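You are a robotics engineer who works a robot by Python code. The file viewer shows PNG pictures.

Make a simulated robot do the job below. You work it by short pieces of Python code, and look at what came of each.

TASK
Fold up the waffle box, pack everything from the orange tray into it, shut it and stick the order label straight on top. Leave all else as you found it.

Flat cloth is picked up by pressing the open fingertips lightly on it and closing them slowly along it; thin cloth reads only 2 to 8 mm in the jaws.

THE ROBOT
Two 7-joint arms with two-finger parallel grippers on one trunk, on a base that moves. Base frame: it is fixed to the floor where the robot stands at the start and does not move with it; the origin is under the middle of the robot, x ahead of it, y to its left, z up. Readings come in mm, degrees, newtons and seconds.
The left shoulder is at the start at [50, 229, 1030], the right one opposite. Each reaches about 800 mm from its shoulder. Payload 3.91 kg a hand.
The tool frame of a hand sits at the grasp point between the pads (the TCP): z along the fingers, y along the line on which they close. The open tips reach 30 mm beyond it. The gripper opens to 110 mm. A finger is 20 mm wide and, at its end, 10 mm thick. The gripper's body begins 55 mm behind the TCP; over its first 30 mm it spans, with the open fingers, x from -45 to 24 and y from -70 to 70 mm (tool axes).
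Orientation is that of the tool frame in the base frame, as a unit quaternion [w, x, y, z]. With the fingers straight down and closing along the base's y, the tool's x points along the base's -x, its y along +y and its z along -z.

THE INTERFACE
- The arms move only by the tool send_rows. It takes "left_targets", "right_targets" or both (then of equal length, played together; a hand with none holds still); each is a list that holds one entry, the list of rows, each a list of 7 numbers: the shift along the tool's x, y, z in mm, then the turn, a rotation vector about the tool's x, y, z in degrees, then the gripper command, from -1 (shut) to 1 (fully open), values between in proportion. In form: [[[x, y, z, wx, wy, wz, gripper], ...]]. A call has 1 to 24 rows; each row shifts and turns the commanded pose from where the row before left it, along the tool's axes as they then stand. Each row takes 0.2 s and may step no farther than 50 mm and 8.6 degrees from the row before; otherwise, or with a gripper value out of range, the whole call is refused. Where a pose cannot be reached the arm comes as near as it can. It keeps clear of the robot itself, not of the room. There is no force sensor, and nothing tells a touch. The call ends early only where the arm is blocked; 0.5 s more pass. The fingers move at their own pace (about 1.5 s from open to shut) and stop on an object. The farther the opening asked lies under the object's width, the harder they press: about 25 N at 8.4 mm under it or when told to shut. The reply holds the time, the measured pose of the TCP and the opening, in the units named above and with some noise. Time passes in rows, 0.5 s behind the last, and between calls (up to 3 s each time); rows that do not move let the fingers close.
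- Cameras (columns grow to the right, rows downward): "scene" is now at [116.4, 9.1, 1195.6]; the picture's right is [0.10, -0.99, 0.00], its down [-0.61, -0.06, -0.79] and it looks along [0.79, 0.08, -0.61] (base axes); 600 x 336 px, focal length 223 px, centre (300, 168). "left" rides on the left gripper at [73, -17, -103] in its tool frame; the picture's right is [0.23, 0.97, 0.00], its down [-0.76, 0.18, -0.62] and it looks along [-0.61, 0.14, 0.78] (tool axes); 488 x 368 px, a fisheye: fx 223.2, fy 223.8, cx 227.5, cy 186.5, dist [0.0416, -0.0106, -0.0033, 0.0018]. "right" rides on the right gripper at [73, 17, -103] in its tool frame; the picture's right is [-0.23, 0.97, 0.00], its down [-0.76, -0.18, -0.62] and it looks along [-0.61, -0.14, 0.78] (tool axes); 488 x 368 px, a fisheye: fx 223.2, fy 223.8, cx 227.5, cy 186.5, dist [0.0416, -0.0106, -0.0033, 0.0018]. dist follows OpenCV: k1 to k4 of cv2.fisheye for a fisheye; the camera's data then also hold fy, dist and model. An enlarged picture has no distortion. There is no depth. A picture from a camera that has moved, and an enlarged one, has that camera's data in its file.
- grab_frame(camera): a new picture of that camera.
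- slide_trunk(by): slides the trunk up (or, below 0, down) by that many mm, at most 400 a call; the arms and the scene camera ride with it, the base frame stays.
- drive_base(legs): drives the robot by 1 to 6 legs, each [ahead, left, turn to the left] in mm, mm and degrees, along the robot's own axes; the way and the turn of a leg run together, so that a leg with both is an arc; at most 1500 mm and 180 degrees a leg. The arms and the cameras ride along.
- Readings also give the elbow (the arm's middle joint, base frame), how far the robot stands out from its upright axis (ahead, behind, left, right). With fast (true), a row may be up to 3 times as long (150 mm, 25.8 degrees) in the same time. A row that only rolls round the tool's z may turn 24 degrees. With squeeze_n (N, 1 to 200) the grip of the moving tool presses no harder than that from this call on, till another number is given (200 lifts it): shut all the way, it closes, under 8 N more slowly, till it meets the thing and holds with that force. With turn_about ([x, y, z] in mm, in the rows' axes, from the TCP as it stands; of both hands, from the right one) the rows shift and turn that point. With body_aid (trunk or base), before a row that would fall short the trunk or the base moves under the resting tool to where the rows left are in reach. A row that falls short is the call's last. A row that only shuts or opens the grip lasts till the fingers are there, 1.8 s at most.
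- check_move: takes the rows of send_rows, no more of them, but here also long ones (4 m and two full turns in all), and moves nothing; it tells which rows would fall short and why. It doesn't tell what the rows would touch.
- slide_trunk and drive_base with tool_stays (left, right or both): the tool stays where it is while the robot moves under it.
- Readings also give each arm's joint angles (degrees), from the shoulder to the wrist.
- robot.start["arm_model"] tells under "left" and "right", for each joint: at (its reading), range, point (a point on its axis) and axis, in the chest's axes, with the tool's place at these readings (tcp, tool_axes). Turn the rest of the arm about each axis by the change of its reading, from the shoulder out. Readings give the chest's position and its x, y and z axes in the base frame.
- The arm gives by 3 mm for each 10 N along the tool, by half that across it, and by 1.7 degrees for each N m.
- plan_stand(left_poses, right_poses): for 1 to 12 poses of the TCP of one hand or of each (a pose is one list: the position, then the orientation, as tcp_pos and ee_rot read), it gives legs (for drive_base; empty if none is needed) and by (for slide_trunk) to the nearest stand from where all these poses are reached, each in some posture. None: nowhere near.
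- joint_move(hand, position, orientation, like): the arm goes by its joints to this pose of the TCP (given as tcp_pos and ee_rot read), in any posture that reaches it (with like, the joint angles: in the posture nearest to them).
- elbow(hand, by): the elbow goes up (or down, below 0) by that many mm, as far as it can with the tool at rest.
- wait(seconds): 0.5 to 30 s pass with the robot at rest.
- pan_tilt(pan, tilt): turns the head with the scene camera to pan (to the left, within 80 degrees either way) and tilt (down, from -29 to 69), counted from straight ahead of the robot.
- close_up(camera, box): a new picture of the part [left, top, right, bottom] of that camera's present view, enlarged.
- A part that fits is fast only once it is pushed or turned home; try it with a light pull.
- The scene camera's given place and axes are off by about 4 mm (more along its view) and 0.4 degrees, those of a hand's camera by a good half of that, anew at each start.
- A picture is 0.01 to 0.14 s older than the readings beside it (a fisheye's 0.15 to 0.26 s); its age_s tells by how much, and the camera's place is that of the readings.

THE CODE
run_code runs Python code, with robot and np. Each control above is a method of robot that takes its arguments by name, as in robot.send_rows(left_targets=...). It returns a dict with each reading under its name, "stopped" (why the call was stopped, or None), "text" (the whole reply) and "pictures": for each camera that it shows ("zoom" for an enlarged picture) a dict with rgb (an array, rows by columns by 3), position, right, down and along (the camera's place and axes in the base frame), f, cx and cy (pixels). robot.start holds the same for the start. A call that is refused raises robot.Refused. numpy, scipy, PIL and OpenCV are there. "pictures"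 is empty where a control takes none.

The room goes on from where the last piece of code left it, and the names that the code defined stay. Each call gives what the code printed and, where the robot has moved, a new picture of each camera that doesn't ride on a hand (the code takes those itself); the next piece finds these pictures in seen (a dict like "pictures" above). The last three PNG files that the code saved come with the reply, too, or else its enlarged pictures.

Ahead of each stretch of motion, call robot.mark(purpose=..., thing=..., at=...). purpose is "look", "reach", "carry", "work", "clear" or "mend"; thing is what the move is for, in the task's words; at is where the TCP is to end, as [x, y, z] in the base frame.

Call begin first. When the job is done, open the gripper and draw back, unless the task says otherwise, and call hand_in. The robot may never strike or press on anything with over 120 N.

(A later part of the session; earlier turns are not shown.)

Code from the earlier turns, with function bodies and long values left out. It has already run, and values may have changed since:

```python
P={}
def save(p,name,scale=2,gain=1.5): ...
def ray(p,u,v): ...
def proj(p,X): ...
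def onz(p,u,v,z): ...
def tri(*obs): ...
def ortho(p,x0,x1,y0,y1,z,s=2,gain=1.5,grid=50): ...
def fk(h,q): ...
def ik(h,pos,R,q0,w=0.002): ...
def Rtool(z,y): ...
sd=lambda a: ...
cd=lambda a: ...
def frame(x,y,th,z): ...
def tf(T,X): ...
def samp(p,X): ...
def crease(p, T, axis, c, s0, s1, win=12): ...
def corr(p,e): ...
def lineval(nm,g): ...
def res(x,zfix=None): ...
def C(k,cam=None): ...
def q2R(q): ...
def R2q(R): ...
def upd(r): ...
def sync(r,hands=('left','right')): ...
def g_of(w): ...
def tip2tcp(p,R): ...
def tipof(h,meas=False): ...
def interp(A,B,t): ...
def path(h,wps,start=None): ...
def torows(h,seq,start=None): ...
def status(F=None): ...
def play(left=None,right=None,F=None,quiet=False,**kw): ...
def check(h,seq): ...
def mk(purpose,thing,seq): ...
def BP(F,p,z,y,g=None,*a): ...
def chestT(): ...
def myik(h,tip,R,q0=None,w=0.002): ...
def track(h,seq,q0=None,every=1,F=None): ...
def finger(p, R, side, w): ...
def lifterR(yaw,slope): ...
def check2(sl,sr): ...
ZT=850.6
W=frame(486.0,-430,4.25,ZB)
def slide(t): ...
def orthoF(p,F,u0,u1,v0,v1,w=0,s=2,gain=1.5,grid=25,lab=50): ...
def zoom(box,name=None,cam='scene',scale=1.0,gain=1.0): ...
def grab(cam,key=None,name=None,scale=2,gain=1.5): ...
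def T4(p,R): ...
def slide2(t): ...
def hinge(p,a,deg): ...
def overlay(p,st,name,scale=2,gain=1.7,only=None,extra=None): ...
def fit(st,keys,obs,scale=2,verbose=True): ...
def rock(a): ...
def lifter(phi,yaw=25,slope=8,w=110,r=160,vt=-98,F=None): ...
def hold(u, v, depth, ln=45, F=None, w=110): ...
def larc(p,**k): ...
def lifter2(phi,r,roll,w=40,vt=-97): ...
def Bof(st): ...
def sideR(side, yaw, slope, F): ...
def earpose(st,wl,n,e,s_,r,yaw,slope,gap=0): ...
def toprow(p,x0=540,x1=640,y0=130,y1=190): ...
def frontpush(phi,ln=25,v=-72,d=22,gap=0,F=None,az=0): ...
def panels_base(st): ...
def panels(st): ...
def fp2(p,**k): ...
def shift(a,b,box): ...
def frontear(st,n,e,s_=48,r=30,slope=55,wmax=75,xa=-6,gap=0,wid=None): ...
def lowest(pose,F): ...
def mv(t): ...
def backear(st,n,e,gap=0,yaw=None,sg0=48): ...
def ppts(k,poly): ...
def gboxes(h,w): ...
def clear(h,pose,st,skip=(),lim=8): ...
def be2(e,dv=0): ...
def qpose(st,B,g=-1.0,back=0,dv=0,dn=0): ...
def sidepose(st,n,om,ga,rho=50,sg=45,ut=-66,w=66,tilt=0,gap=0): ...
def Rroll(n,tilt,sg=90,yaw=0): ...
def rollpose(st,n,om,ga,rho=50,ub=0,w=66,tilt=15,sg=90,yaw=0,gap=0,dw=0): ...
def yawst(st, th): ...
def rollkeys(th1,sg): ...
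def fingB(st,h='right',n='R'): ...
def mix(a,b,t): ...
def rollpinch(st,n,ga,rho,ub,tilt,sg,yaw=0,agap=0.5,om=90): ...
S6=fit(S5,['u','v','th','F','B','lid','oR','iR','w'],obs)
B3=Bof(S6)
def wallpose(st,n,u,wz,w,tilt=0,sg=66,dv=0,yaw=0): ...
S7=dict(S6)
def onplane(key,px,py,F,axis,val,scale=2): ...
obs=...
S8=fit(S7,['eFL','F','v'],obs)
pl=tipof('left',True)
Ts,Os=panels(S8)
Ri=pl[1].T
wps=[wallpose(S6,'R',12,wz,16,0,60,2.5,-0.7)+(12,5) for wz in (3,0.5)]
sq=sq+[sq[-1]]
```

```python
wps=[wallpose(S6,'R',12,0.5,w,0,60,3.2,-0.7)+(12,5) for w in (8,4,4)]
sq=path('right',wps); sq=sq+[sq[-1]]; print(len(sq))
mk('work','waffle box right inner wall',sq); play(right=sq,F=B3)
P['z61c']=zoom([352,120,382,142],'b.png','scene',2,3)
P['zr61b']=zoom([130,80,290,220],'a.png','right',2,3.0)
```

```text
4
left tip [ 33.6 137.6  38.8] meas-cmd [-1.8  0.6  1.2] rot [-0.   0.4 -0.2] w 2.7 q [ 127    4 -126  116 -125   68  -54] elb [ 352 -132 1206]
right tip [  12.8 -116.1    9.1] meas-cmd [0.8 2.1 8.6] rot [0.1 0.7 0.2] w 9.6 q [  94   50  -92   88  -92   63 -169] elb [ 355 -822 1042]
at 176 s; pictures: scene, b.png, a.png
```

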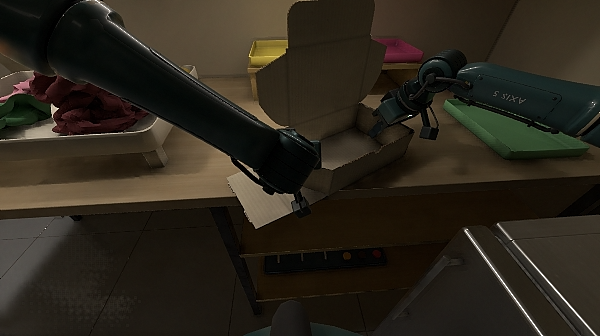

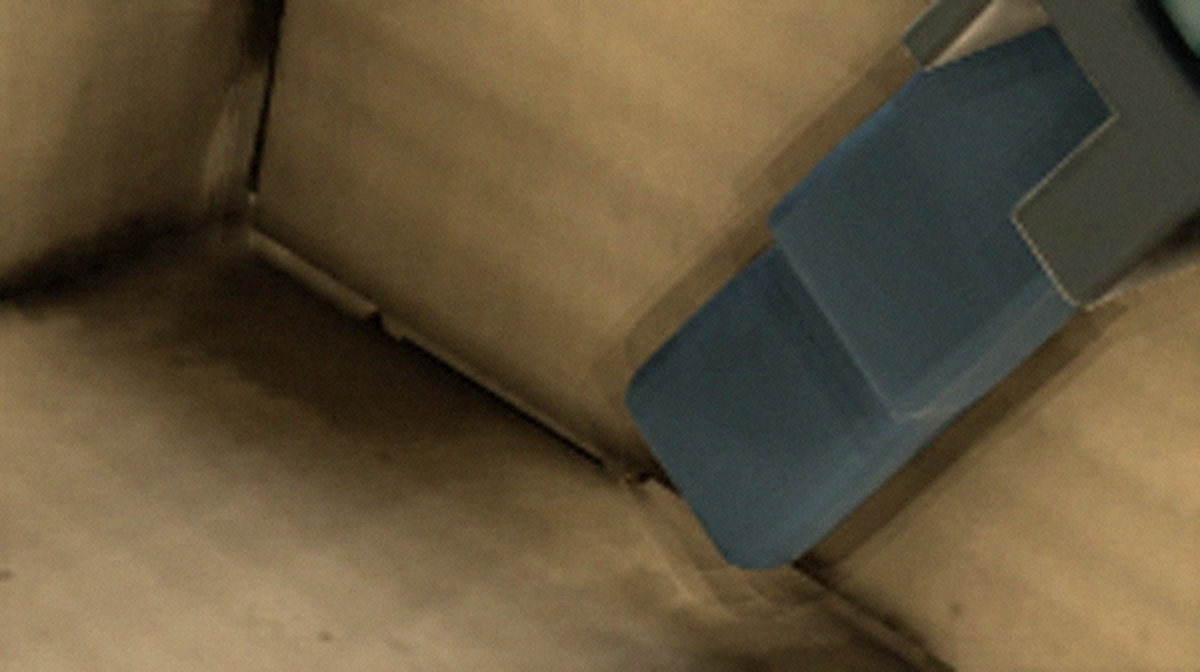

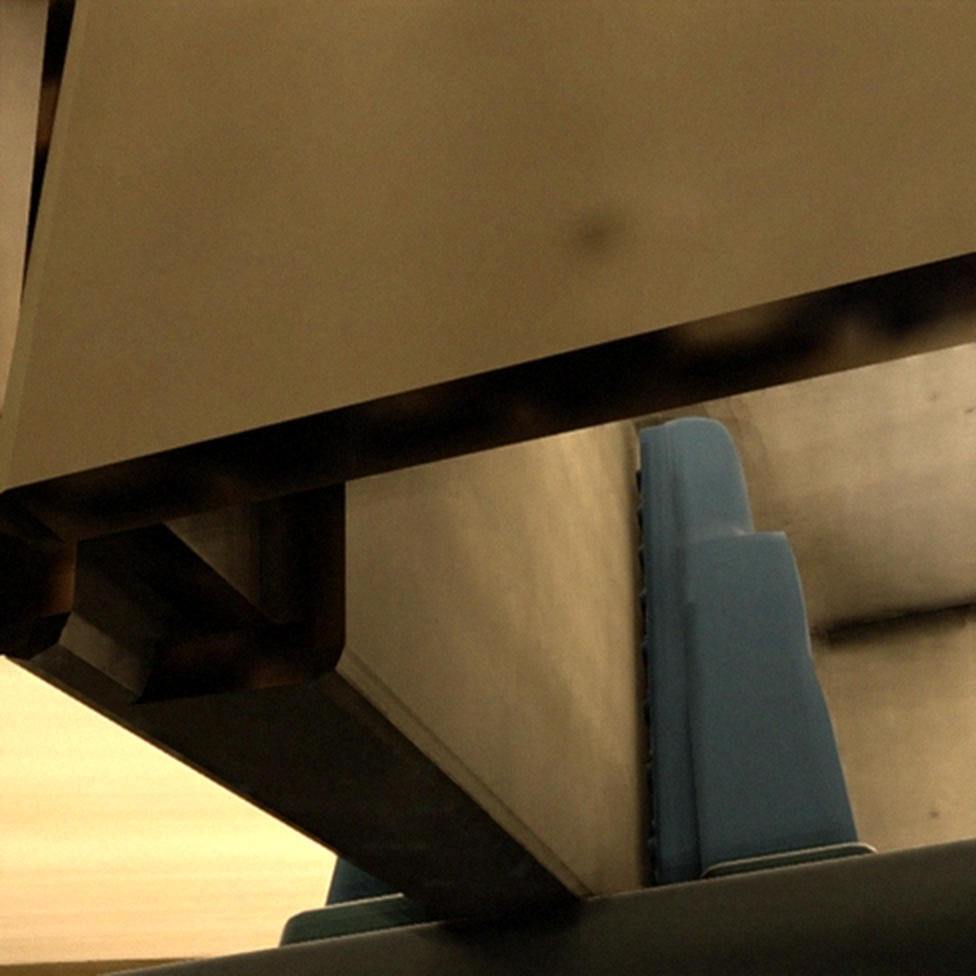

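```python
def rollpose(st,n,om,ga,rho=50,ub=0,w=66,tilt=15,sg=90,yaw=0,gap=0,dw=0):
    s=1 if n=='L' else -1
    q=dict(st); q['o'+n]=om; q['i'+n]=ga
    Ts,_=panels(q); Tb=Ts['base']; Tl=np.linalg.inv(Tb)@Ts['i'+n]
    R=Rroll(n,tilt,sg,yaw); sb=-s
    c=tf(Tl,np.array([0,s*(198.4+rho),-3.])); nrm=-Tl[:3,2]; er=s*Tl[:3,1]
    fb=R@np.array([0,sb*(w/2+5),0])
    p=c-fb; p[0]=ub-fb[0]
    pts=np.array([p+R@np.array([a,sb*(w/2+b),-l]) for a in (-10,-5,0,5,10) for b in (0,5,10) for l in np.arange(0,29,1.)])
    rr=(pts-c)@er+rho
    pts=pts[(pts[:,0]>-77.5)&(rr<71)&(rr>-3)]
    d=((pts-c)@nrm).min()
    p=p+nrm*(gap-d)+np.array([0,0,dw])
    return (tf(Tb,p),Tb[:3,:3]@R,g_of(w))
S9=dict(S7); S9.update(u=115.5,v=-65.5,th=27.4,eFL=88,eBL=88,oL=0,iL=0,F=86.5,B=90,oR=90,iR=180); B3=Bof(S9)
pl,Rl=tipof('left')
up=np.array([0,0,1.])
LK=[(0,50,-68,0,45,-25,14),(0,50,-68,0,45,-25,0),(10,50,-66,0,45,-25,0),(24,50,-66,3,45,-25,0),(37,50,-62,14,47,-24,0),(47,50,-55,24,52,-22,0),(55,50,-42,28,57,-18,0),(63,50,-25,27,62,-13,0),(75,50,-10,22,64,-8,0),(90,50,0,16,64,-3,0)]
lw=[(pl,Rl,g_of(16),10,5),(pl+up*20-Rl[:,2]*8,Rl,g_of(16),15,5),(pl+up*50-Rl[:,2]*25,Rl,g_of(20),20,5)]
p0=rollpose(S9,'L',0,0,50,-68,66,0,45,-25,gap=14)
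ub_=B3[:3,0]; vb_=B3[:3,1]
lw+=[(tf(B3,np.array([-90,225,85.])),p0[1],g_of(50),35,8),(p0[0]-ub_*55+up*25,p0[1],g_of(66),35,8),(p0[0]-ub_*32,p0[1],g_of(66),25,8)]
sl=path('left',lw); print(len(sl)); check('left',sl); q=track('left',sl,every=3)
rest=[rollpose(S9,'L',om,0 if om<70 else (om-65)*.5,rho,ub,66,t,sg,y,gap)+(15,6) for om,rho,ub,t,sg,y,gap in LK]
rest+=[rollpose(S9,'L',90,ga,rho,ub,w,t,sg,0)+(15,6) for ga,rho,ub,w,t,sg in [(45,50,5,66,14,62),(88,52,10,66,13,60),(138,55,12,48,8,60)]]+[wallpose(S9,'L',12,12,10,0,60)+(15,6)]
s2=path('left',rest,start=sl[-1]); print(len(s2)); track('left',s2,q0=q,every=3)
for r_ in rest[:10]: print(np.round(tf(np.linalg.inv(B3),r_[0]),0),end=' ')
```

```text
16
left left hand would fall short: row 13, 14 (row 13: the arm would meet the robot's body; short by 24.0 mm and 0.0 degrees; the last pose is in reach with the trunk moved by 50.0 mm; with body_aid the robot looks for a place from which the rows are in reach)
0 0.0 [ 127    3 -126  116 -125   69  -54] elb [-114  306  351] wr [-99  75 161]
3 0.0 [ 132    5 -122  118 -120   69  -58] elb [-131  318  374] wr [-111   75  198]
6 0.0 [ 137    8 -117  123 -111   72  -59] elb [-151  328  394] wr [-147   77  229]
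9 0.0 [ 141    8 -107  135  -96   76  -51] elb [-168  328  410] wr [-223   86  241]
12 8.2 [ 131    1 -114  143 -109   81  -33] elb [-130  290  371] wr [-250  109  164]
15 11.2 [ 114    4 -121  143 -125   91  -33] elb [-82 309 291] wr [-238  127  110]
33
0 9.8 [ 114    7 -122  143 -127   90  -35] elb [-82 324 291] wr [-229  134  111]
3 8.4 [ 118   12 -123  143 -127   85  -40] elb [-93 355 307] wr [-210  146  126]
6 14.0 [ 120   18 -115  143 -119   86  -48] elb [-104  385  316] wr [-204  145  164]
9 15.0 [ 109   29  -98  143 -119   94  -58] elb [-101  437  261] wr [-195  158  203]
12 1.6 [  86   37  -71  143 -123   95  -66] elb [-110  477  161] wr [-176  192  229]
15 0.0 [  86   36  -67  134 -116   93  -67] elb [-106  471  165] wr [-137  186  256]
18 0.0 [  91   28  -68  123 -111   97  -67] elb [-86 435 185] wr [-102  152  285]
21 0.0 [  95   18  -71  109 -110  103  -67] elb [-70 383 208] wr [-72  98 304]
24 0.0 [  97    8  -75   97 -113  105  -66] elb [-63 330 219] wr [-50  40 299]
27 0.0 [  95    4  -80   93 -117  102  -66] elb [-60 309 207] wr [-39  14 263]
30 0.0 [  92    2  -84   89 -118  101  -67] elb [-59 297 190] wr [-29   0 224]
32 0.0 [  92    1  -87   87 -116  105  -70] elb [-59 290 185] wr [-24  -9 203]
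[-52. 283. -44.] [-52. 283. -30.] [-50. 285.  -5.] [-50. 281.  28.] [-47. 268.  52.] [-42. 248.  70.] [-32. 232.  82.] [-17. 218.  94.] [ -5. 189. 110.] [  2. 150. 119.]
at 176 s; pictures: scene
```

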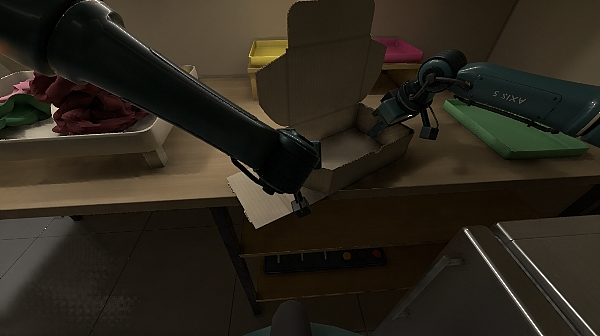

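```python
def leftplan(S,sg0=72):
    B=Bof(S); ub_=B[:3,0]; vb_=B[:3,1]
    pl,Rl=tipof('left')
    p0=rollpose(S,'L',0,0,55,-28,20,86,sg0,0,gap=12)
    lw=[(pl,Rl,g_of(16),10,5),(pl+up*20-Rl[:,2]*8,Rl,g_of(16),15,5),(pl+up*45-Rl[:,2]*22,Rl,g_of(20),20,5)]
    lw+=[(tf(B,np.array([-25,270,50.])),B[:3,:3]@Rroll('L',62,sg0-8,0),g_of(20),35,8.4),(tf(B,np.array([-35,300,5.])),B[:3,:3]@Rroll('L',78,sg0,0),g_of(20),30,8),(p0[0]+vb_*38,p0[1],g_of(20),25,8)]
    sl=path('left',lw)
    rest=[p0+(20,6)]
    for om,ga,rho,ub,w,t,sg in [(0,0,55,-28,20,86,sg0),(12,0,55,-28,20,79,sg0),(25,2,55,-26,24,69,sg0),(40,5,54,-20,30,57,sg0),(55,8,53,-12,38,45,70),(70,11,52,-4,48,33,68),(82,13,51,2,58,24,66),(90,18,50,6,66,18,64),(90,45,50,8,66,14,62),(90,88,52,10,66,13,60)]:
        rest.append(rollpose(S,'L',om,ga,rho,ub,w,t,sg,0)+(18,7))
    return sl,rest
sl,rest=leftplan(S9); print(len(sl)); check('left',sl); q=track('left',sl,every=3)
s2=path('left',rest+[wallpose(S9,'L',12,12,10,0,60)+(15,6)],start=sl[-1]); print(len(s2)); track('left',s2,q0=q,every=3)
for r_ in sl[::2]: print(clear('left',r_,S9,lim=8,skip=('eBL',)))
```

```text
18
left left hand would fall short: row 11, 12, 13, 14, 15, 16, 17 (row 11: joint 4 at its end (1 is at the shoulder); short by 16.0 mm and 7.0 degrees; another posture of the arm reaches the last pose; with body_aid the robot looks for a place from which the rows are in reach)
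0 0.0 [ 127    3 -126  116 -125   69  -54] elb [-114  306  351] wr [-99  75 161]
3 0.0 [ 132    6 -122  118 -119   69  -58] elb [-133  319  376] wr [-112   75  201]
6 0.0 [ 132   18 -119  129 -125   67  -45] elb [-138  384  367] wr [-135  126  212]
9 1.4 [ 124   37 -119  143 -142   64  -26] elb [-147  476  310] wr [-163  203  187]
12 47.3 [ 115   59 -124  143 -158   39  -17] elb [-204  562  239] wr [-141  282  148]
15 19.6 [ -19   10    7  143 -116   59 -134] elb [-449  362 -121] wr [-191  345   32]
17 0.0 [ -26    5    5  137 -108   49 -149] elb [-487  338 -111] wr [-200  335  -21]
26
0 0.0 [ -24    3    2  136 -113   49 -147] elb [-477  326 -117] wr [-192  318  -21]
3 0.0 [ -18    0   -1  140 -127   57 -136] elb [-446  306 -127] wr [-182  301   18]
6 20.2 [   4  -22    5  143 -147   98 -136] elb [-332  192 -112] wr [-149  292  105]
9 0.0 [  32    1  -18  140 -153  114  -98] elb [-189  304  -79] wr [-139  235  210]
12 0.0 [  67   15  -44  123 -131  114  -71] elb [-84 374  71] wr [-97 158 280]
15 0.0 [  85   10  -61  104 -122  114  -70] elb [-61 339 159] wr [-60  76 305]
18 0.0 [  87    4  -66   95 -125  113  -72] elb [-59 307 166] wr [-44  32 287]
21 0.0 [  85    1  -71   92 -128  111  -73] elb [-60 293 155] wr [-36  10 252]
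24 0.0 [  83    0  -75   89 -128  113  -75] elb [-61 286 143] wr [-27  -4 215]
25 0.0 [  82    0  -77   87 -128  113  -75] elb [-62 283 139] wr [-24  -9 203]
['eFL/body:2.6', 'eBL/tip-:3.1']
['eBL/tip-:6.9']
[]
[]
[]
[]
[]
[]
[]
at 176 s; pictures: scene
```

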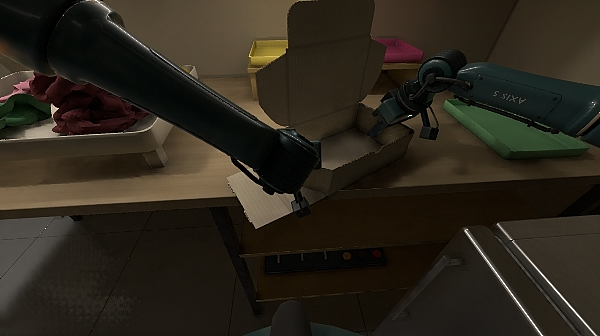

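```python
def leftplan(S,Sfrom,sg0=43,yw=-8):
    B=Bof(S); ub_=B[:3,0]; vb_=B[:3,1]
    pl,Rl=tipof('left')
    p0=rollpose(S,'L',0,0,50,-68,50,0,sg0,yw,gap=8)
    lw0=[(pl,Rl,g_of(16),10,5),(pl+up*20-Rl[:,2]*8,Rl,g_of(16),15,5),(pl+up*45-Rl[:,2]*20,Rl,g_of(20),20,5)]
    lw1=[(p0[0]-ub_*15+up*125,p0[1],g_of(50),18,6)]
    lw2=[(p0[0]-ub_*42+up*40,p0[1],g_of(50),30,8),(p0[0]-ub_*32,p0[1],g_of(50),25,8)]
    rest=[p0+(20,6)]
    for om,ga,rho,ub,w,t,sg,y in [(0,0,50,-68,50,0,sg0,yw),(10,0,50,-66,50,0,sg0,yw),(24,2,50,-65,50,3,sg0,yw),(37,4,50,-62,54,14,46,yw),(47,6,50,-55,58,24,50,yw),(55,8,50,-42,62,28,54,yw*.8),(63,9,50,-25,66,27,58,yw*.6),(75,11,50,-10,66,22,60,yw*.3),(90,18,50,2,66,16,60,0),(90,45,50,8,66,14,60,0),(90,88,52,10,66,13,60,0)]:
        rest.append(rollpose(S,'L',om,ga,rho,ub,w,t,sg,y)+(18,7))
    return lw0,lw1,lw2,rest
for th,uc,vc in [(5,60,-120)]:
    SN=dict(S9); SN.update(th=th,u=uc,v=vc)
    lw0,lw1,lw2,rest=leftplan(SN,S9)
    sl=path('left',lw0+lw1+lw2+rest[:1]); print(len(sl)); check('left',sl); q=track('left',sl,every=3,F=W)
    s2=path('left',rest+[wallpose(SN,'L',12,12,10,0,60)+(15,6)],start=sl[-1]); print(len(s2)); track('left',s2,q0=q,every=3)
    D=Bof(SN)@np.linalg.inv(B3)
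    pr,Rr=tipof('right'); pr=pr+up*7
    sr=path('right',[(tf(D,pr),D[:3,:3]@Rr,-1.,15,3)]); print(len(sr)); check('right',sr); track('right',sr,every=3)
```

```text
20
left left hand would fall short: row 14, 15, 16 (row 14: joint 4 at its end (1 is at the shoulder); short by 15.0 mm and 0.0 degrees; another posture of the arm reaches the last pose; with body_aid the robot looks for a place from which the rows are in reach)
0 0.0 [ 127    3 -126  116 -125   69  -54] elb [-114  306  351] wr [-99  75 161]
3 0.0 [ 132    6 -122  118 -119   69  -58] elb [-133  319  375] wr [-111   75  201]
6 0.0 [ 136   11 -119  125 -115   70  -59] elb [-150  345  391] wr [-138   96  223]
9 0.0 [ 140   17 -118  134 -111   70  -59] elb [-167  377  400] wr [-171  127  232]
12 0.0 [ 143   23 -116  143 -106   70  -60] elb [-188  411  404] wr [-203  159  241]
15 20.1 [ 127   10 -119  143 -119   80  -44] elb [-118  341  354] wr [-216  134  159]
18 1.8 [ 122   11 -130  143 -135   78  -39] elb [-101  347  325] wr [-203  157  116]
19 0.0 [ 122   12 -131  141 -136   76  -42] elb [-103  357  326] wr [-189  160  116]
29
0 0.0 [ 122   12 -131  141 -136   76  -42] elb [-103  357  326] wr [-189  160  116]
3 0.0 [ 128   16 -128  142 -130   73  -46] elb [-122  374  349] wr [-187  162  146]
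6 0.0 [ 134   25 -123  143 -123   65  -51] elb [-153  422  365] wr [-178  175  196]
9 0.0 [ 134   35 -118  138 -117   52  -56] elb [-170  468  350] wr [-149  193  231]
12 0.0 [ 133   33 -116  129 -105   47  -65] elb [-164  459  351] wr [-111  179  255]
15 0.0 [ 132   23 -112  115  -90   52  -76] elb [-148  411  366] wr [-78 129 288]
18 0.0 [ 132   12 -111  104  -84   59  -78] elb [-137  351  376] wr [-65  69 301]
21 0.0 [ 130    5 -112   97  -84   59  -78] elb [-126  311  367] wr [-55  31 284]
24 0.0 [ 127   -1 -114   94  -86   59  -77] elb [-117  283  353] wr [-51   7 252]
27 0.0 [ 124   -5 -118   92  -86   62  -78] elb [-111  258  340] wr [-49  -9 215]
28 0.0 [ 123   -7 -119   91  -86   63  -79] elb [-109  249  334] wr [-48 -14 203]
9
right every row is in reach
0 0.0 [  94   53  -92   92  -95   62 -164] elb [-174 -389  188] wr [  73 -216  192]
3 0.0 [  95   60  -93  102 -100   64 -153] elb [-203 -410  189] wr [  35 -227  194]
6 0.0 [  96   66  -93  110 -104   66 -144] elb [-233 -428  189] wr [  -1 -238  196]
8 0.0 [  97   70  -93  115 -106   69 -138] elb [-254 -437  188] wr [ -24 -244  198]
at 176 s; pictures: scene
```

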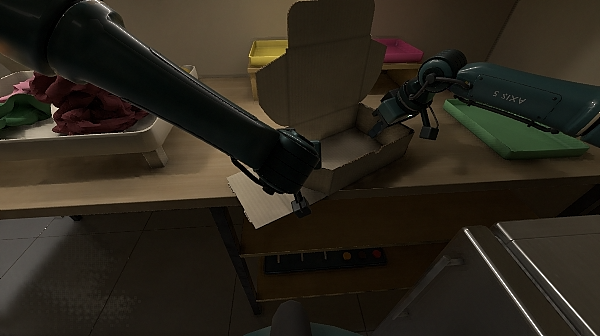

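```python
SN=dict(S9); SN.update(th=4,u=59,v=-150)
lw0,lw1,lw2,rest=leftplan(SN,S9,43,1)
sl=path('left',lw0+lw1+lw2+rest[:1]); print(len(sl)); check('left',sl); q=track('left',sl,every=2,F=W)
s2=path('left',rest+[wallpose(SN,'L',12,12,10,0,60)+(15,6)],start=sl[-1]); print(len(s2)); track('left',s2,q0=q,every=3)
D=Bof(SN)@np.linalg.inv(B3)
pr,Rr=tipof('right'); pr=pr+up*7
sr=path('right',[(tf(D,pr),D[:3,:3]@Rr,-1.,15,3)]); print(len(sr)); check('right',sr); track('right',sr,every=3)
g=onz(C('s65'),438,103,ZT+30); print(tf(np.linalg.inv(W),g)); g=onz(C('s65'),500,160,ZT+30); print(tf(np.linalg.inv(W),g))
Ts,Os=panels(SN); print(np.round(tf(np.linalg.inv(W),tf(Ts['base'],np.array([-77,248,0.])))))
```

```text
19
left every row is in reach
0 0.0 [ 127    3 -126  116 -125   69  -54] elb [-114  306  351] wr [-99  75 161]
2 0.0 [ 130    5 -123  117 -122   69  -56] elb [-125  314  366] wr [-106   75  185]
4 0.0 [ 134    7 -120  118 -117   70  -60] elb [-140  324  383] wr [-116   75  217]
6 0.0 [ 136    8 -118  124 -112   72  -58] elb [-149  333  392] wr [-142   84  224]
8 0.0 [ 138   10 -116  129 -107   74  -56] elb [-159  342  400] wr [-167   93  231]
10 0.0 [ 140   12 -113  133 -102   75  -54] elb [-168  351  407] wr [-192  103  238]
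12 0.0 [ 139    9 -113  138 -103   76  -46] elb [-159  336  402] wr [-213  107  213]
14 0.0 [ 132    0 -118  140 -112   79  -33] elb [-132  289  374] wr [-231  106  157]
16 0.0 [ 126   -4 -125  138 -120   79  -28] elb [-113  269  346] wr [-221  107  117]
18 0.0 [ 126    0 -128  134 -122   75  -33] elb [-112  287  347] wr [-189  109  117]
29
0 0.0 [ 126    0 -128  134 -122   75  -33] elb [-112  287  347] wr [-189  109  117]
3 0.0 [ 130    3 -125  135 -118   73  -37] elb [-126  305  367] wr [-187  112  145]
6 0.0 [ 135   12 -120  137 -115   69  -41] elb [-147  355  386] wr [-182  125  195]
9 0.0 [ 135   23 -116  135 -115   59  -42] elb [-154  409  374] wr [-160  144  230]
12 0.0 [ 133   24 -114  126 -106   51  -54] elb [-150  416  366] wr [-119  138  255]
15 0.0 [ 131   18 -110  112  -90   54  -71] elb [-137  381  367] wr [-79  97 288]
18 0.0 [ 130    7 -109   99  -84   60  -78] elb [-128  326  369] wr [-63  41 301]
21 0.0 [ 127    0 -110   92  -84   61  -79] elb [-120  286  358] wr [-53   3 284]
24 0.0 [ 125   -5 -112   89  -86   61  -79] elb [-113  259  343] wr [-50 -21 252]
27 0.0 [ 122  -10 -116   86  -86   64  -80] elb [-109  235  328] wr [-48 -37 215]
28 0.0 [ 121  -11 -117   85  -86   65  -81] elb [-108  227  322] wr [-47 -42 203]
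10
right every row is in reach
0 0.0 [  94   53  -92   92  -95   62 -165] elb [-174 -389  187] wr [  73 -219  192]
3 0.0 [  95   60  -93  100  -99   63 -156] elb [-206 -412  188] wr [  38 -237  194]
6 0.0 [  96   67  -93  107 -102   65 -148] elb [-239 -431  188] wr [   5 -255  196]
9 0.0 [  97   74  -93  113 -105   68 -142] elb [-273 -445  186] wr [ -27 -273  198]
[ 333.11 -419.29   27.  ]
[  46.23 -402.43   27.  ]
[-35.  92.   0.]
at 176 s; pictures: scene
```

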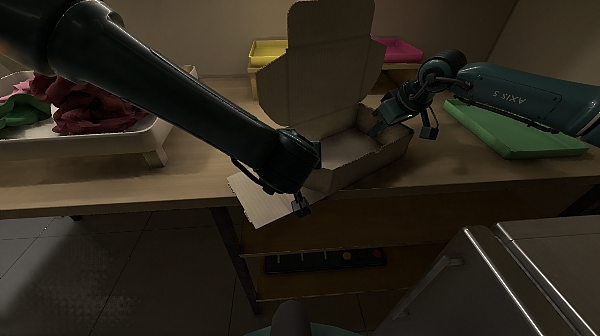

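```python
sl0=path('left',lw0); n0=len(sl0)
pr0,Rr=tipof('right')
sr0=path('right',[(pr0+up*4,Rr,-1.,10,5),(pr0+up*7,Rr,-1.,10,5)]); sr0=sr0+[sr0[-1]]*(n0-len(sr0))
N=11
def ease(t): return t*t*(3-2*t)*0.5+t*0.5
sr1=[];sts=[]
for i in range(1,N+1):
    t=ease(i/N); Sm=dict(S9)
    for k in ('u','v','th'): Sm[k]=S9[k]+(SN[k]-S9[k])*t
    D=Bof(Sm)@np.linalg.inv(B3); dz=9 if i<N else 6
    sr1.append((tf(D,pr0)+up*dz,D[:3,:3]@Rr,-1.)); sts.append(Sm)
sl1=path('left',[lw1[0][:3]+(14,6)],start=sl0[-1]); print(len(sl1)); sl1=sl1+[sl1[-1]]*(N-len(sl1))
for a,Sm in zip(sl1,sts): 
    c_=clear('left',a,Sm,lim=15)
    if c_: print(c_)
check2(sl0+sl1,sr0+sr1)
robot.mark(purpose='clear',thing='waffle box left back ear',at=[float(x) for x in sl0[-1][0]-30*sl0[-1][1][:,2]])
play(left=sl0,right=sr0,F=B3)
mk('mend','waffle box',sr1)
B4=Bof(SN)
play(left=sl1+[sl1[-1]],right=sr1+[sr1[-1]],F=B4)
P['z62']=zoom([230,40,470,240],'a.png','scene',2,1.7)
grab('left','l62','b.png',2,1.4)
overlay('z62',SN,'c.png')
```

```text
9
every row is in reach
left tip [ 20.7 146.   93.5] meas-cmd [-0.3 -0.9 -0.3] rot [0.4 0.1 0.2] w 20.2 q [ 134    7 -120  118 -116   70  -60] elb [ 321 -115 1236]
right tip [  16.7 -114.2    9.2] meas-cmd [0.8 2.1 1.7] rot [0.2 0.6 0.4] w 9.3 q [  94   50  -92   88  -92   63 -169] elb [ 355 -822 1042]
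left tip [-83.7 278.2  92. ] meas-cmd [-0.2 -0.2  0.3] rot [ 0.  -0.1 -0.1] w 50.3 q [ 141   13 -111  136 -100   77  -53] elb [ 289  -89 1263]
right tip [  17.1 -114.5   10.1] meas-cmd [1.2 1.8 3.6] rot [0.1 0.2 0.1] w 9.3 q [  97   74  -93  113 -105   68 -142] elb [ 253 -894 1042]
at 180 s; pictures: scene, a.png, b.png, c.png
```

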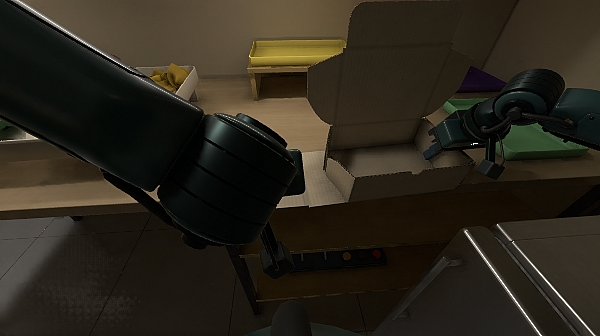

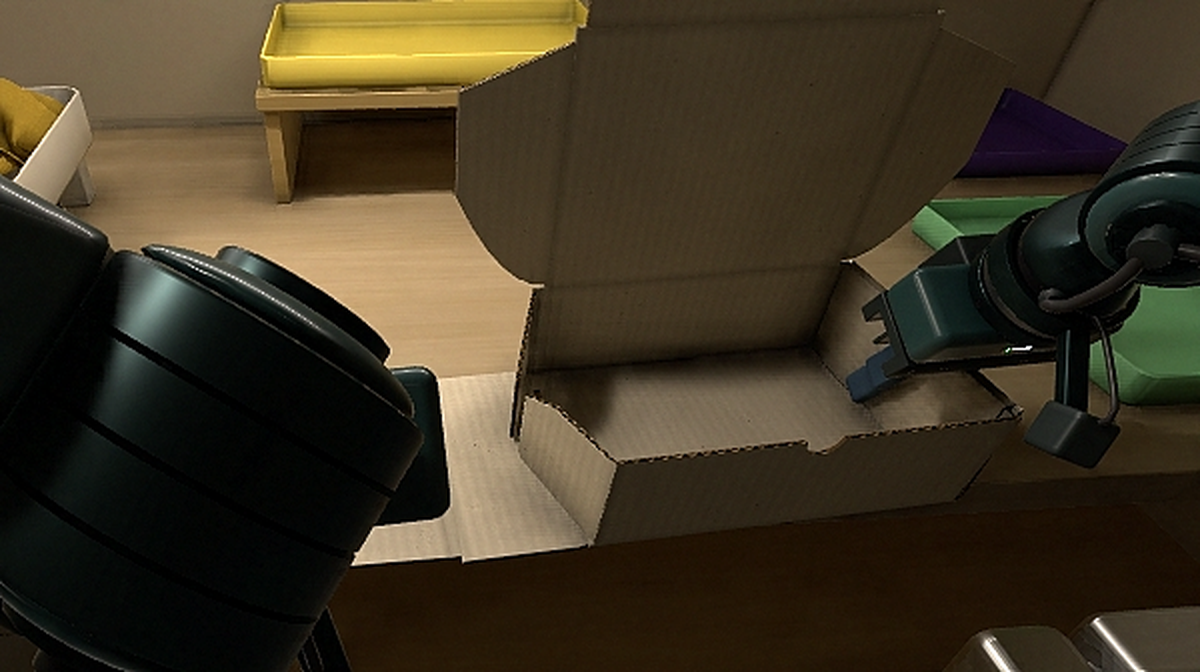

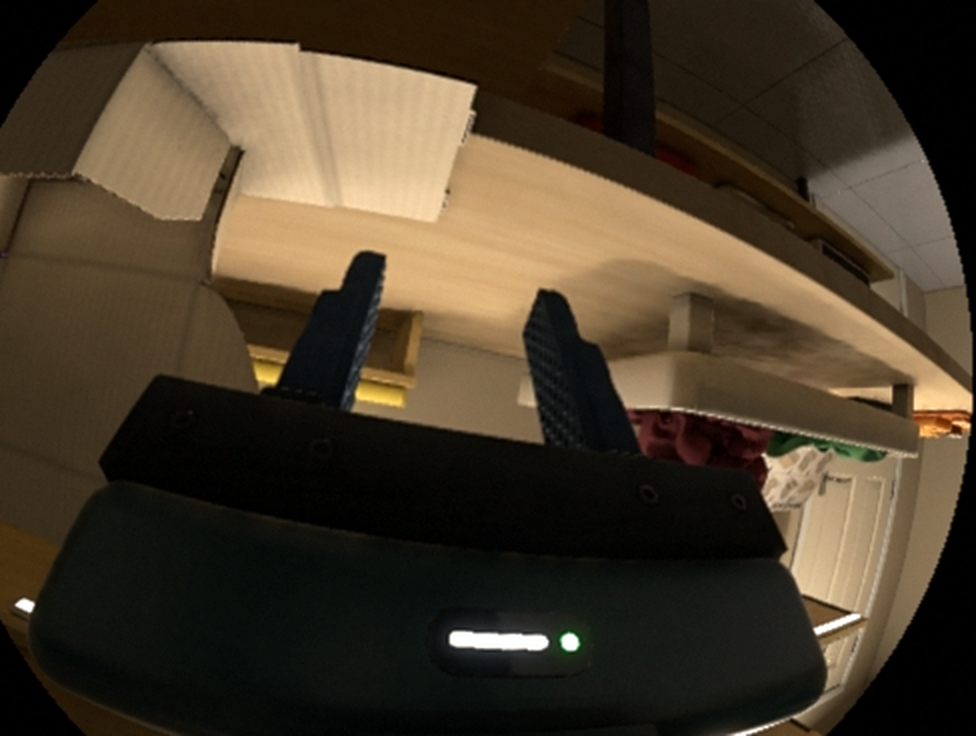

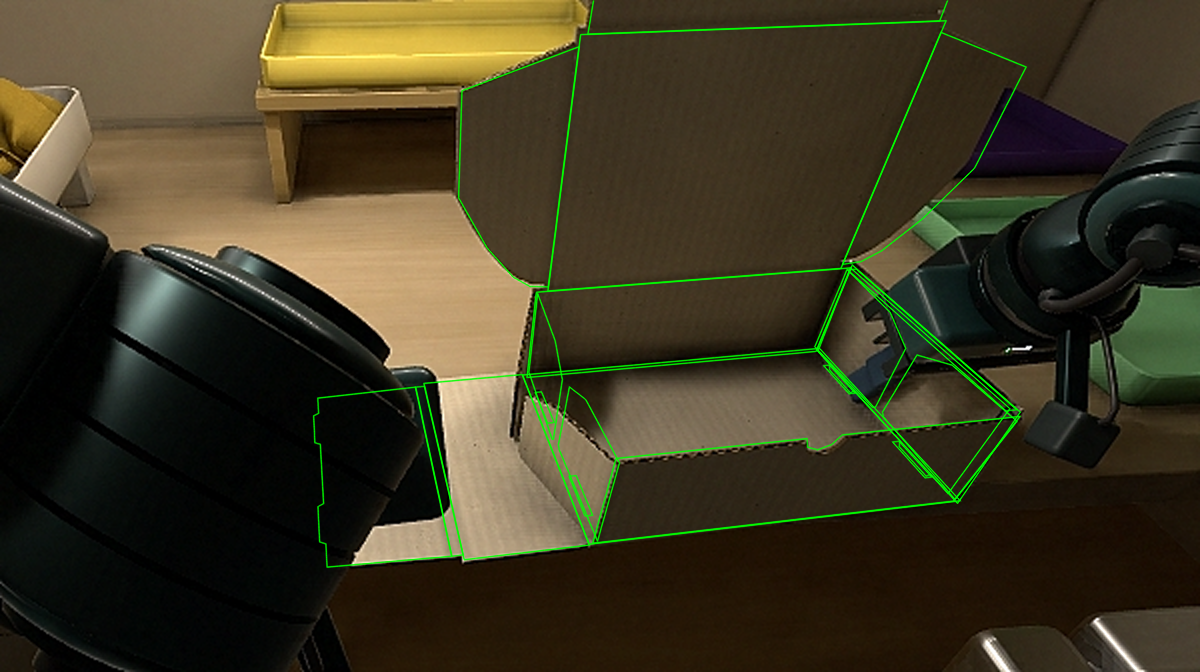

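```python
obs=[('z62','oL',(-82,191.8),(463,561)),('z62','base',(-81.4,118.2),(588,546)),('z62','F',(-154,115.3),(618,463)),('z62','F',(-154,-115.3),(1022,419)),('z62','F',(-154,10),(808,443)),('z62','B',(154,115),(534,287)),('z62','B',(154,-115),(847,261)),
('z62','fL',(287,170.5),(459,89)),('z62','fL',(225,170.5),(455,193)),('z62','eFL',(-137,191.5),(530,392)),('z62','eFL',(-149,167),(557,405)),('z62','eBL',(87,191.5),(515,436)),
('l62','iL',(-76,269),(476,85)),('l62','iL',(76,269),(437,221)),('l62','oL',(-82,191.8),(298,44)),('l62','eFL',(-137,191.5,-3),(201,219)),('l62','eFL',(-149,167,-3),(158,217)),('l62','eBL',(87,191.5),(239,150)),('l62','B',(154,115),(211,279)),('l62','F',(-154,115.3),(76,175))]
SN.update(eFL=68,eBL=68)
S10=fit(SN,['u','v','th','F','B','lid','eFL','eBL','roll','w'],obs)
overlay('l62',S10,'b.png',gain=1.4)
S10.update(w=0,roll=0); B4=Bof(S10)
def Bface(S,u,v,wz,w,tilt,sg,yaw=0):
    # left hand; (u,v,wz): centre of the outer tip edge of finger B
    B=Bof(S); R=Rroll('L',tilt,sg,yaw); p=np.array([u,v,wz])+R@np.array([0,w/2+10,0])
    return (tf(B,p),B[:3,:3]@R,g_of(w))
a=Bface(S10,13,158,19,50,8,60); b=Bface(S10,13,86,19,50,8,60)
print(clear('left',a,S10,lim=10))
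for e in (105,110,115):
    q_=dict(S10); q_.update(eFL=e,eBL=e); print(e,clear('left',b,q_,lim=10))
```

```text
{'u': 60.1, 'v': -148.2, 'th': 4.3, 'F': 84.4, 'B': 88.1, 'lid': 1.6, 'eFL': 68.8, 'eBL': 69.0, 'roll': -0.3, 'w': -0.2} res [0.5 1.1 1.9 1.6 1.4 3.1 2.9 2.4 2.5 2.6 1.5 1.7 1.1 4.1 2.  2.7 1.2 3.5 2.7 2.4]
['iL/tip+:4.7']
105 ['eFL/tip-:-0.5', 'eFL/fin-:-8.2', 'eFL/body:6.8', 'eBL/tip-:-5.0', 'eBL/fin-:0.3', 'oL/tip+:4.8']
110 ['eFL/tip-:1.1', 'eFL/fin-:-5.6', 'eFL/body:7.4', 'eBL/tip-:-4.5', 'eBL/fin-:2.3', 'oL/tip+:4.8']
115 ['eFL/tip-:6.6', 'eFL/fin-:-1.3', 'eFL/body:8.0', 'eBL/tip-:0.4', 'eBL/fin-:5.0', 'oL/tip+:4.8']
at 180 s; pictures: b.png
```

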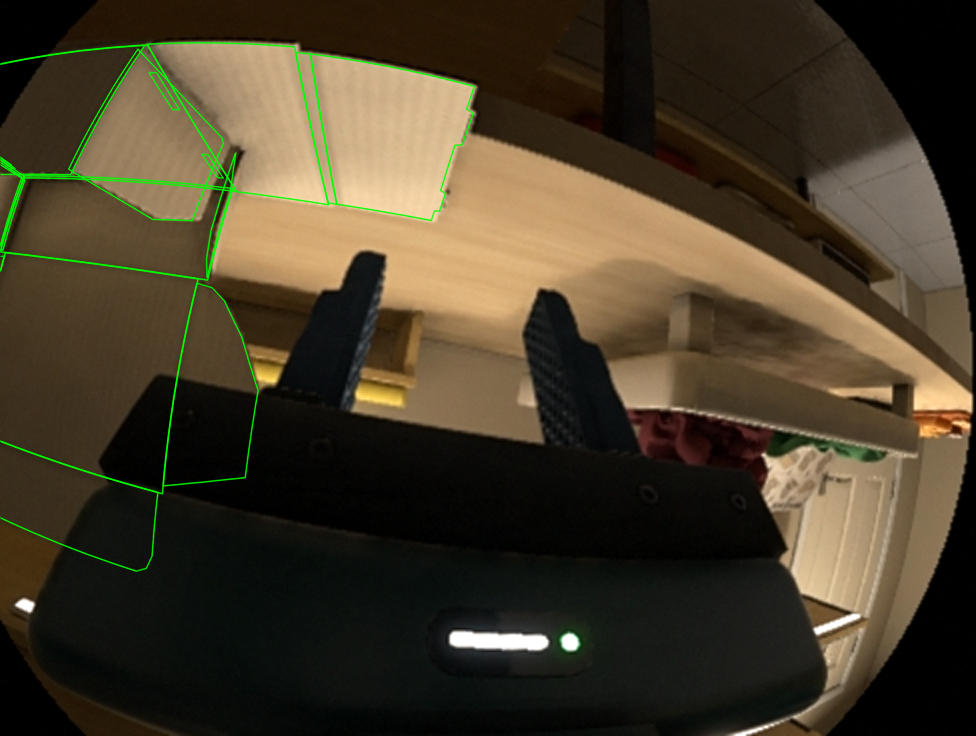

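```python
S10.update(eFL=69,eBL=69)
w1=Bface(S10,-5,185,50,50,6,54); w2=Bface(S10,13,160,21,50,8,60); w3=Bface(S10,13,140,19,50,8,60); w4=Bface(S10,13,87,19,50,8,60); w5=Bface(S10,11,135,22,50,8,60); w6=Bface(S10,-15,185,50,50,5,54)
sl=path('left',[w1+(30,6),w2+(20,6),w3+(15,6),w4+(14,6),w5+(18,6),w6+(25,6)]); print(len(sl)); check('left',sl)
for a in sl[:9]:
    c_=clear('left',a,S10,lim=8)
    if c_: print(c_)
mk('mend','waffle box left ears',sl); play(left=sl+[sl[-1]],F=B4)
P['z63']=zoom([270,80,420,220],'a.png','scene',2,1.7)
grab('left','l63','b.png',2,1.4)
q_=dict(S10); q_.update(eFL=90,eBL=90); overlay('l63',q_,'c.png',gain=1.4)
```

```text
19
left every row is in reach
['iL/tip+:6.4']
['eFL/fin-:3.5', 'eBL/tip-:5.9', 'eBL/fin-:5.9', 'iL/tip+:5.6']
['eFL/tip-:1.6', 'eFL/fin-:-5.2', 'eBL/tip-:-3.5', 'eBL/fin-:2.7', 'sL/tip+:5.7', 'iL/tip+:4.7']
left tip [-14.4 219.9  48.6] meas-cmd [0.6 0.  1.7] rot [ 0.1  0.  -0. ] w 50.3 q [ 128   11 -115  116 -101   66  -66] elb [ 343  -94 1210]
right tip [  14.7 -116.4    9.8] meas-cmd [0.7 1.6 3.3] rot [0.2 0.5 0.3] w 9.3 q [  96   74  -93  113 -104   68 -142] elb [ 253 -894 1042]
at 184 s; pictures: scene, a.png, b.png, c.png
```

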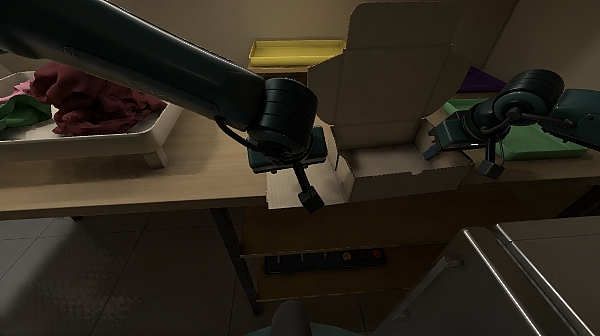

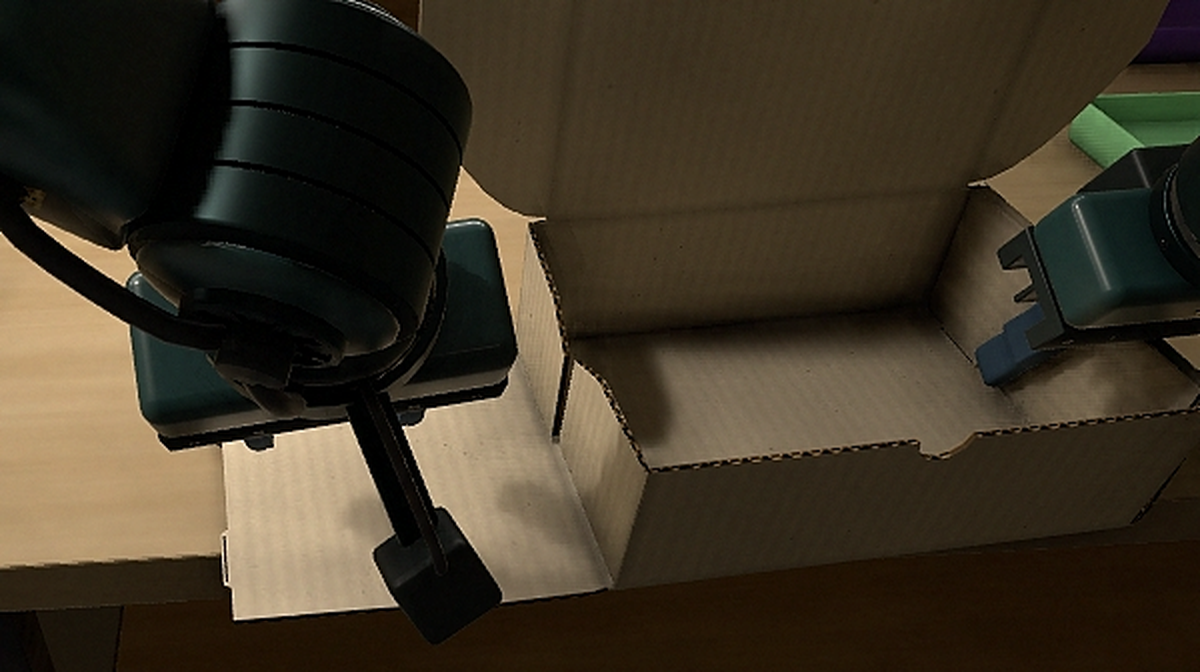

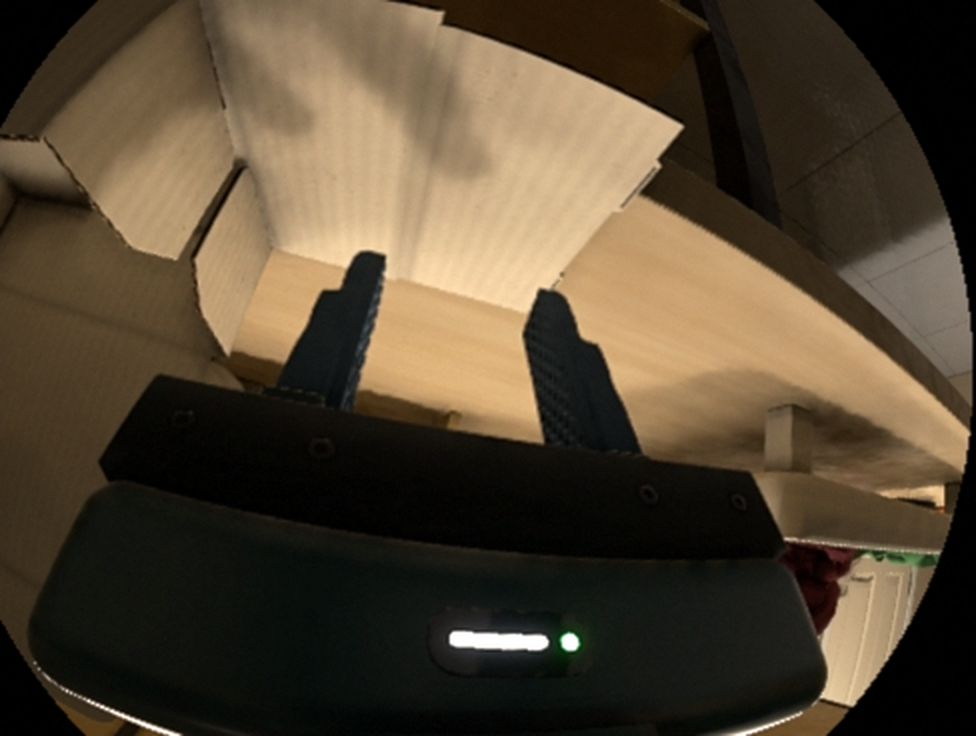

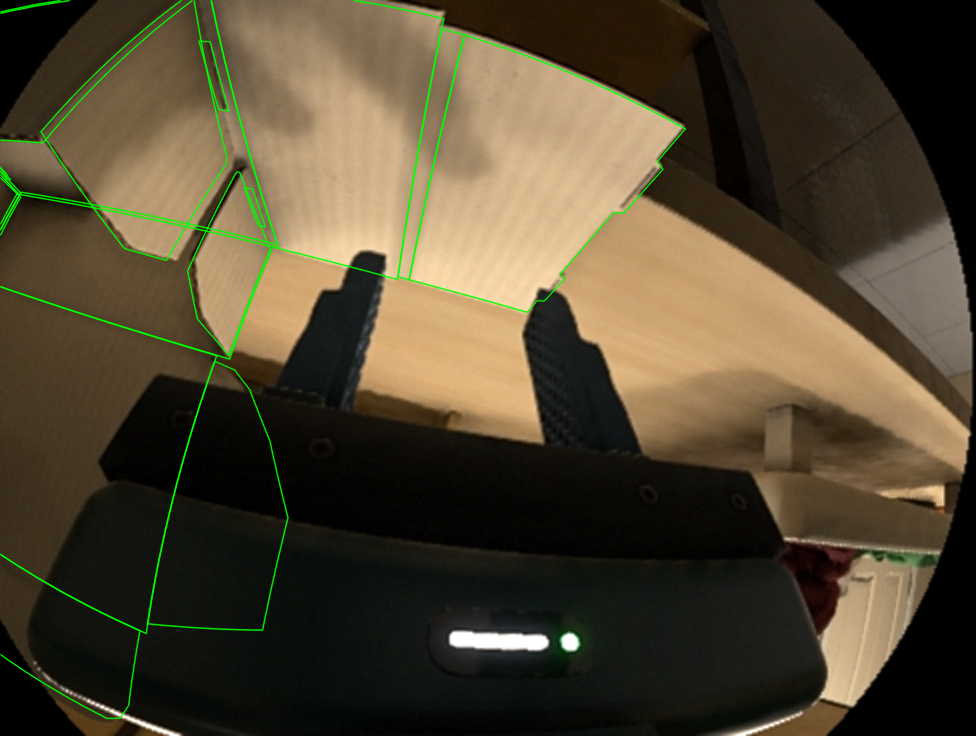

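```python
S10.update(eFL=89,eBL=89)
lw0,lw1,lw2,rest=leftplan(S10,S9,43,1)
p0=rest[0]; ub_=B4[:3,0]
sa=path('left',[(p0[0]-ub_*30+up*62,p0[1],g_of(50),28,6),(p0[0]-ub_*40+up*28,p0[1],g_of(50),25,6),(p0[0]-ub_*28,p0[1],g_of(50),20,6),p0[:3]+(15,6)])
for a in sa: print(clear('left',a,S10,lim=10),end=' ')
sb=path('left',[r_[:3]+(14,6) for r_ in rest[1:8]],start=sa[-1]); print(len(sa),len(sb)); check('left',sa)
mk('reach','waffle box left side wall',sa); play(left=sa+[sa[-1]],F=B4)
grab('left','l64','a.png',2,1.6); overlay('l64',S10,'b.png',gain=1.6)
```

```text
[] [] [] [] [] [] [] [] [] ['iL/tip-:5.6', 'iL/fin-:4.6'] 10 16
left every row is in reach
left tip [-69.5 278.7 -32.4] meas-cmd [-0.9  0.3  0.9] rot [-0.1  0.2 -0.2] w 50.3 q [ 125    0 -128  134 -123   76  -33] elb [ 357 -148 1196]
right tip [  15.5 -116.     8.4] meas-cmd [1.5 2.  1.9] rot [0.1 0.5 0.1] w 9.3 q [  96   74  -93  113 -105   68 -142] elb [ 253 -894 1042]
at 187 s; pictures: scene, a.png, b.png
```

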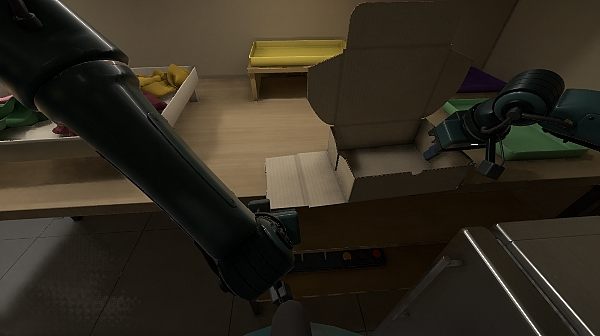

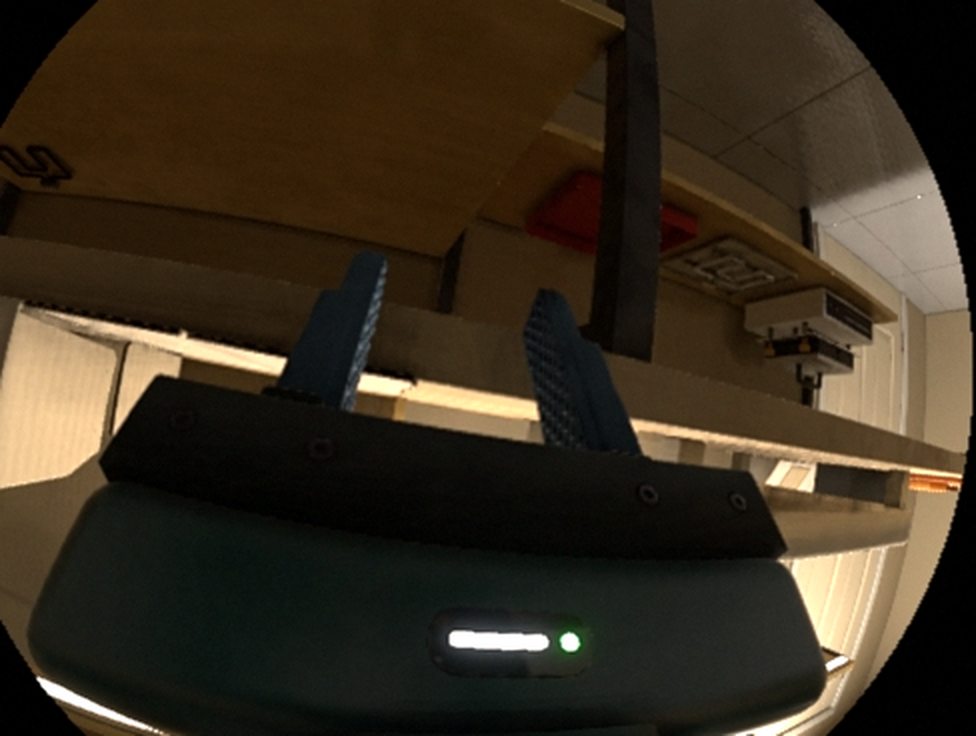

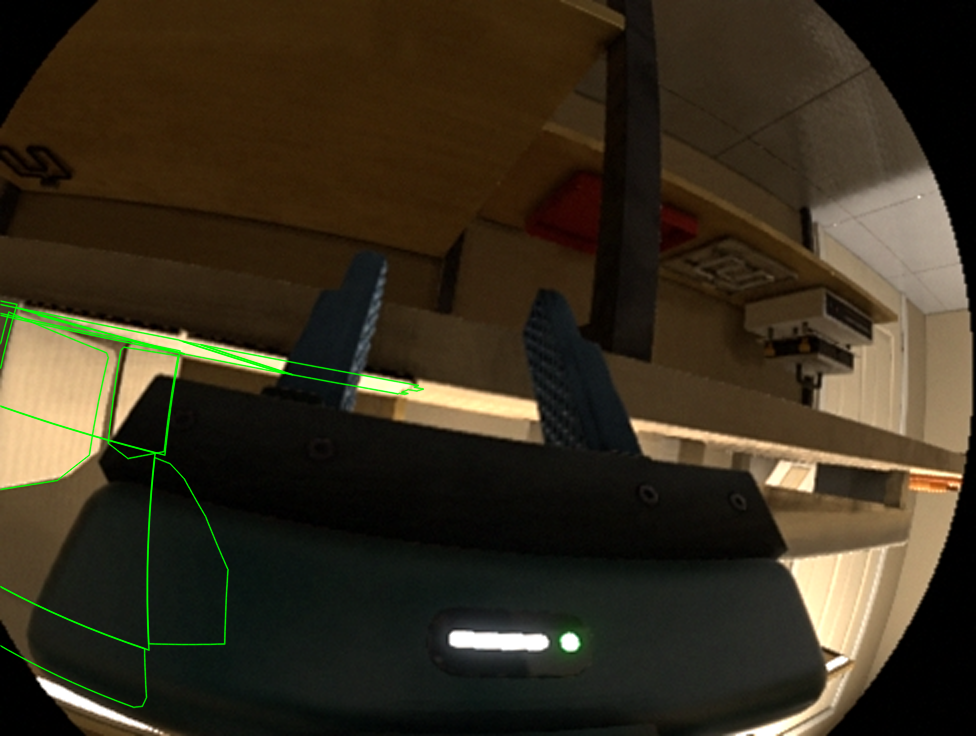

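```python
check('left',sb)
mk('work','waffle box left side wall',sb); play(left=sb+[sb[-1]],F=B4)
P['z65']=zoom([270,60,430,220],'a.png','scene',2,1.7)
q_=dict(S10); q_.update(oL=63,iL=9)
grab('left','l65b','b.png',2,1.6); overlay('l65b',q_,'c.png',gain=1.6)
```

```text
left every row is in reach
left tip [-26.7 210.  100.9] meas-cmd [-1.3 -0.4  2.7] rot [ 0.2 -0.  -0.1] w 64.9 q [ 132   24 -113  123 -101   51  -60] elb [ 310  -28 1217]
right tip [  16.3 -119.7    8.9] meas-cmd [ 2.3 -1.6  2.4] rot [-0.4  1.  -2.3] w 10.7 q [  97   73  -93  113 -105   70 -140] elb [ 254 -891 1043]
at 190 s; pictures: scene, a.png, b.png, c.png
```

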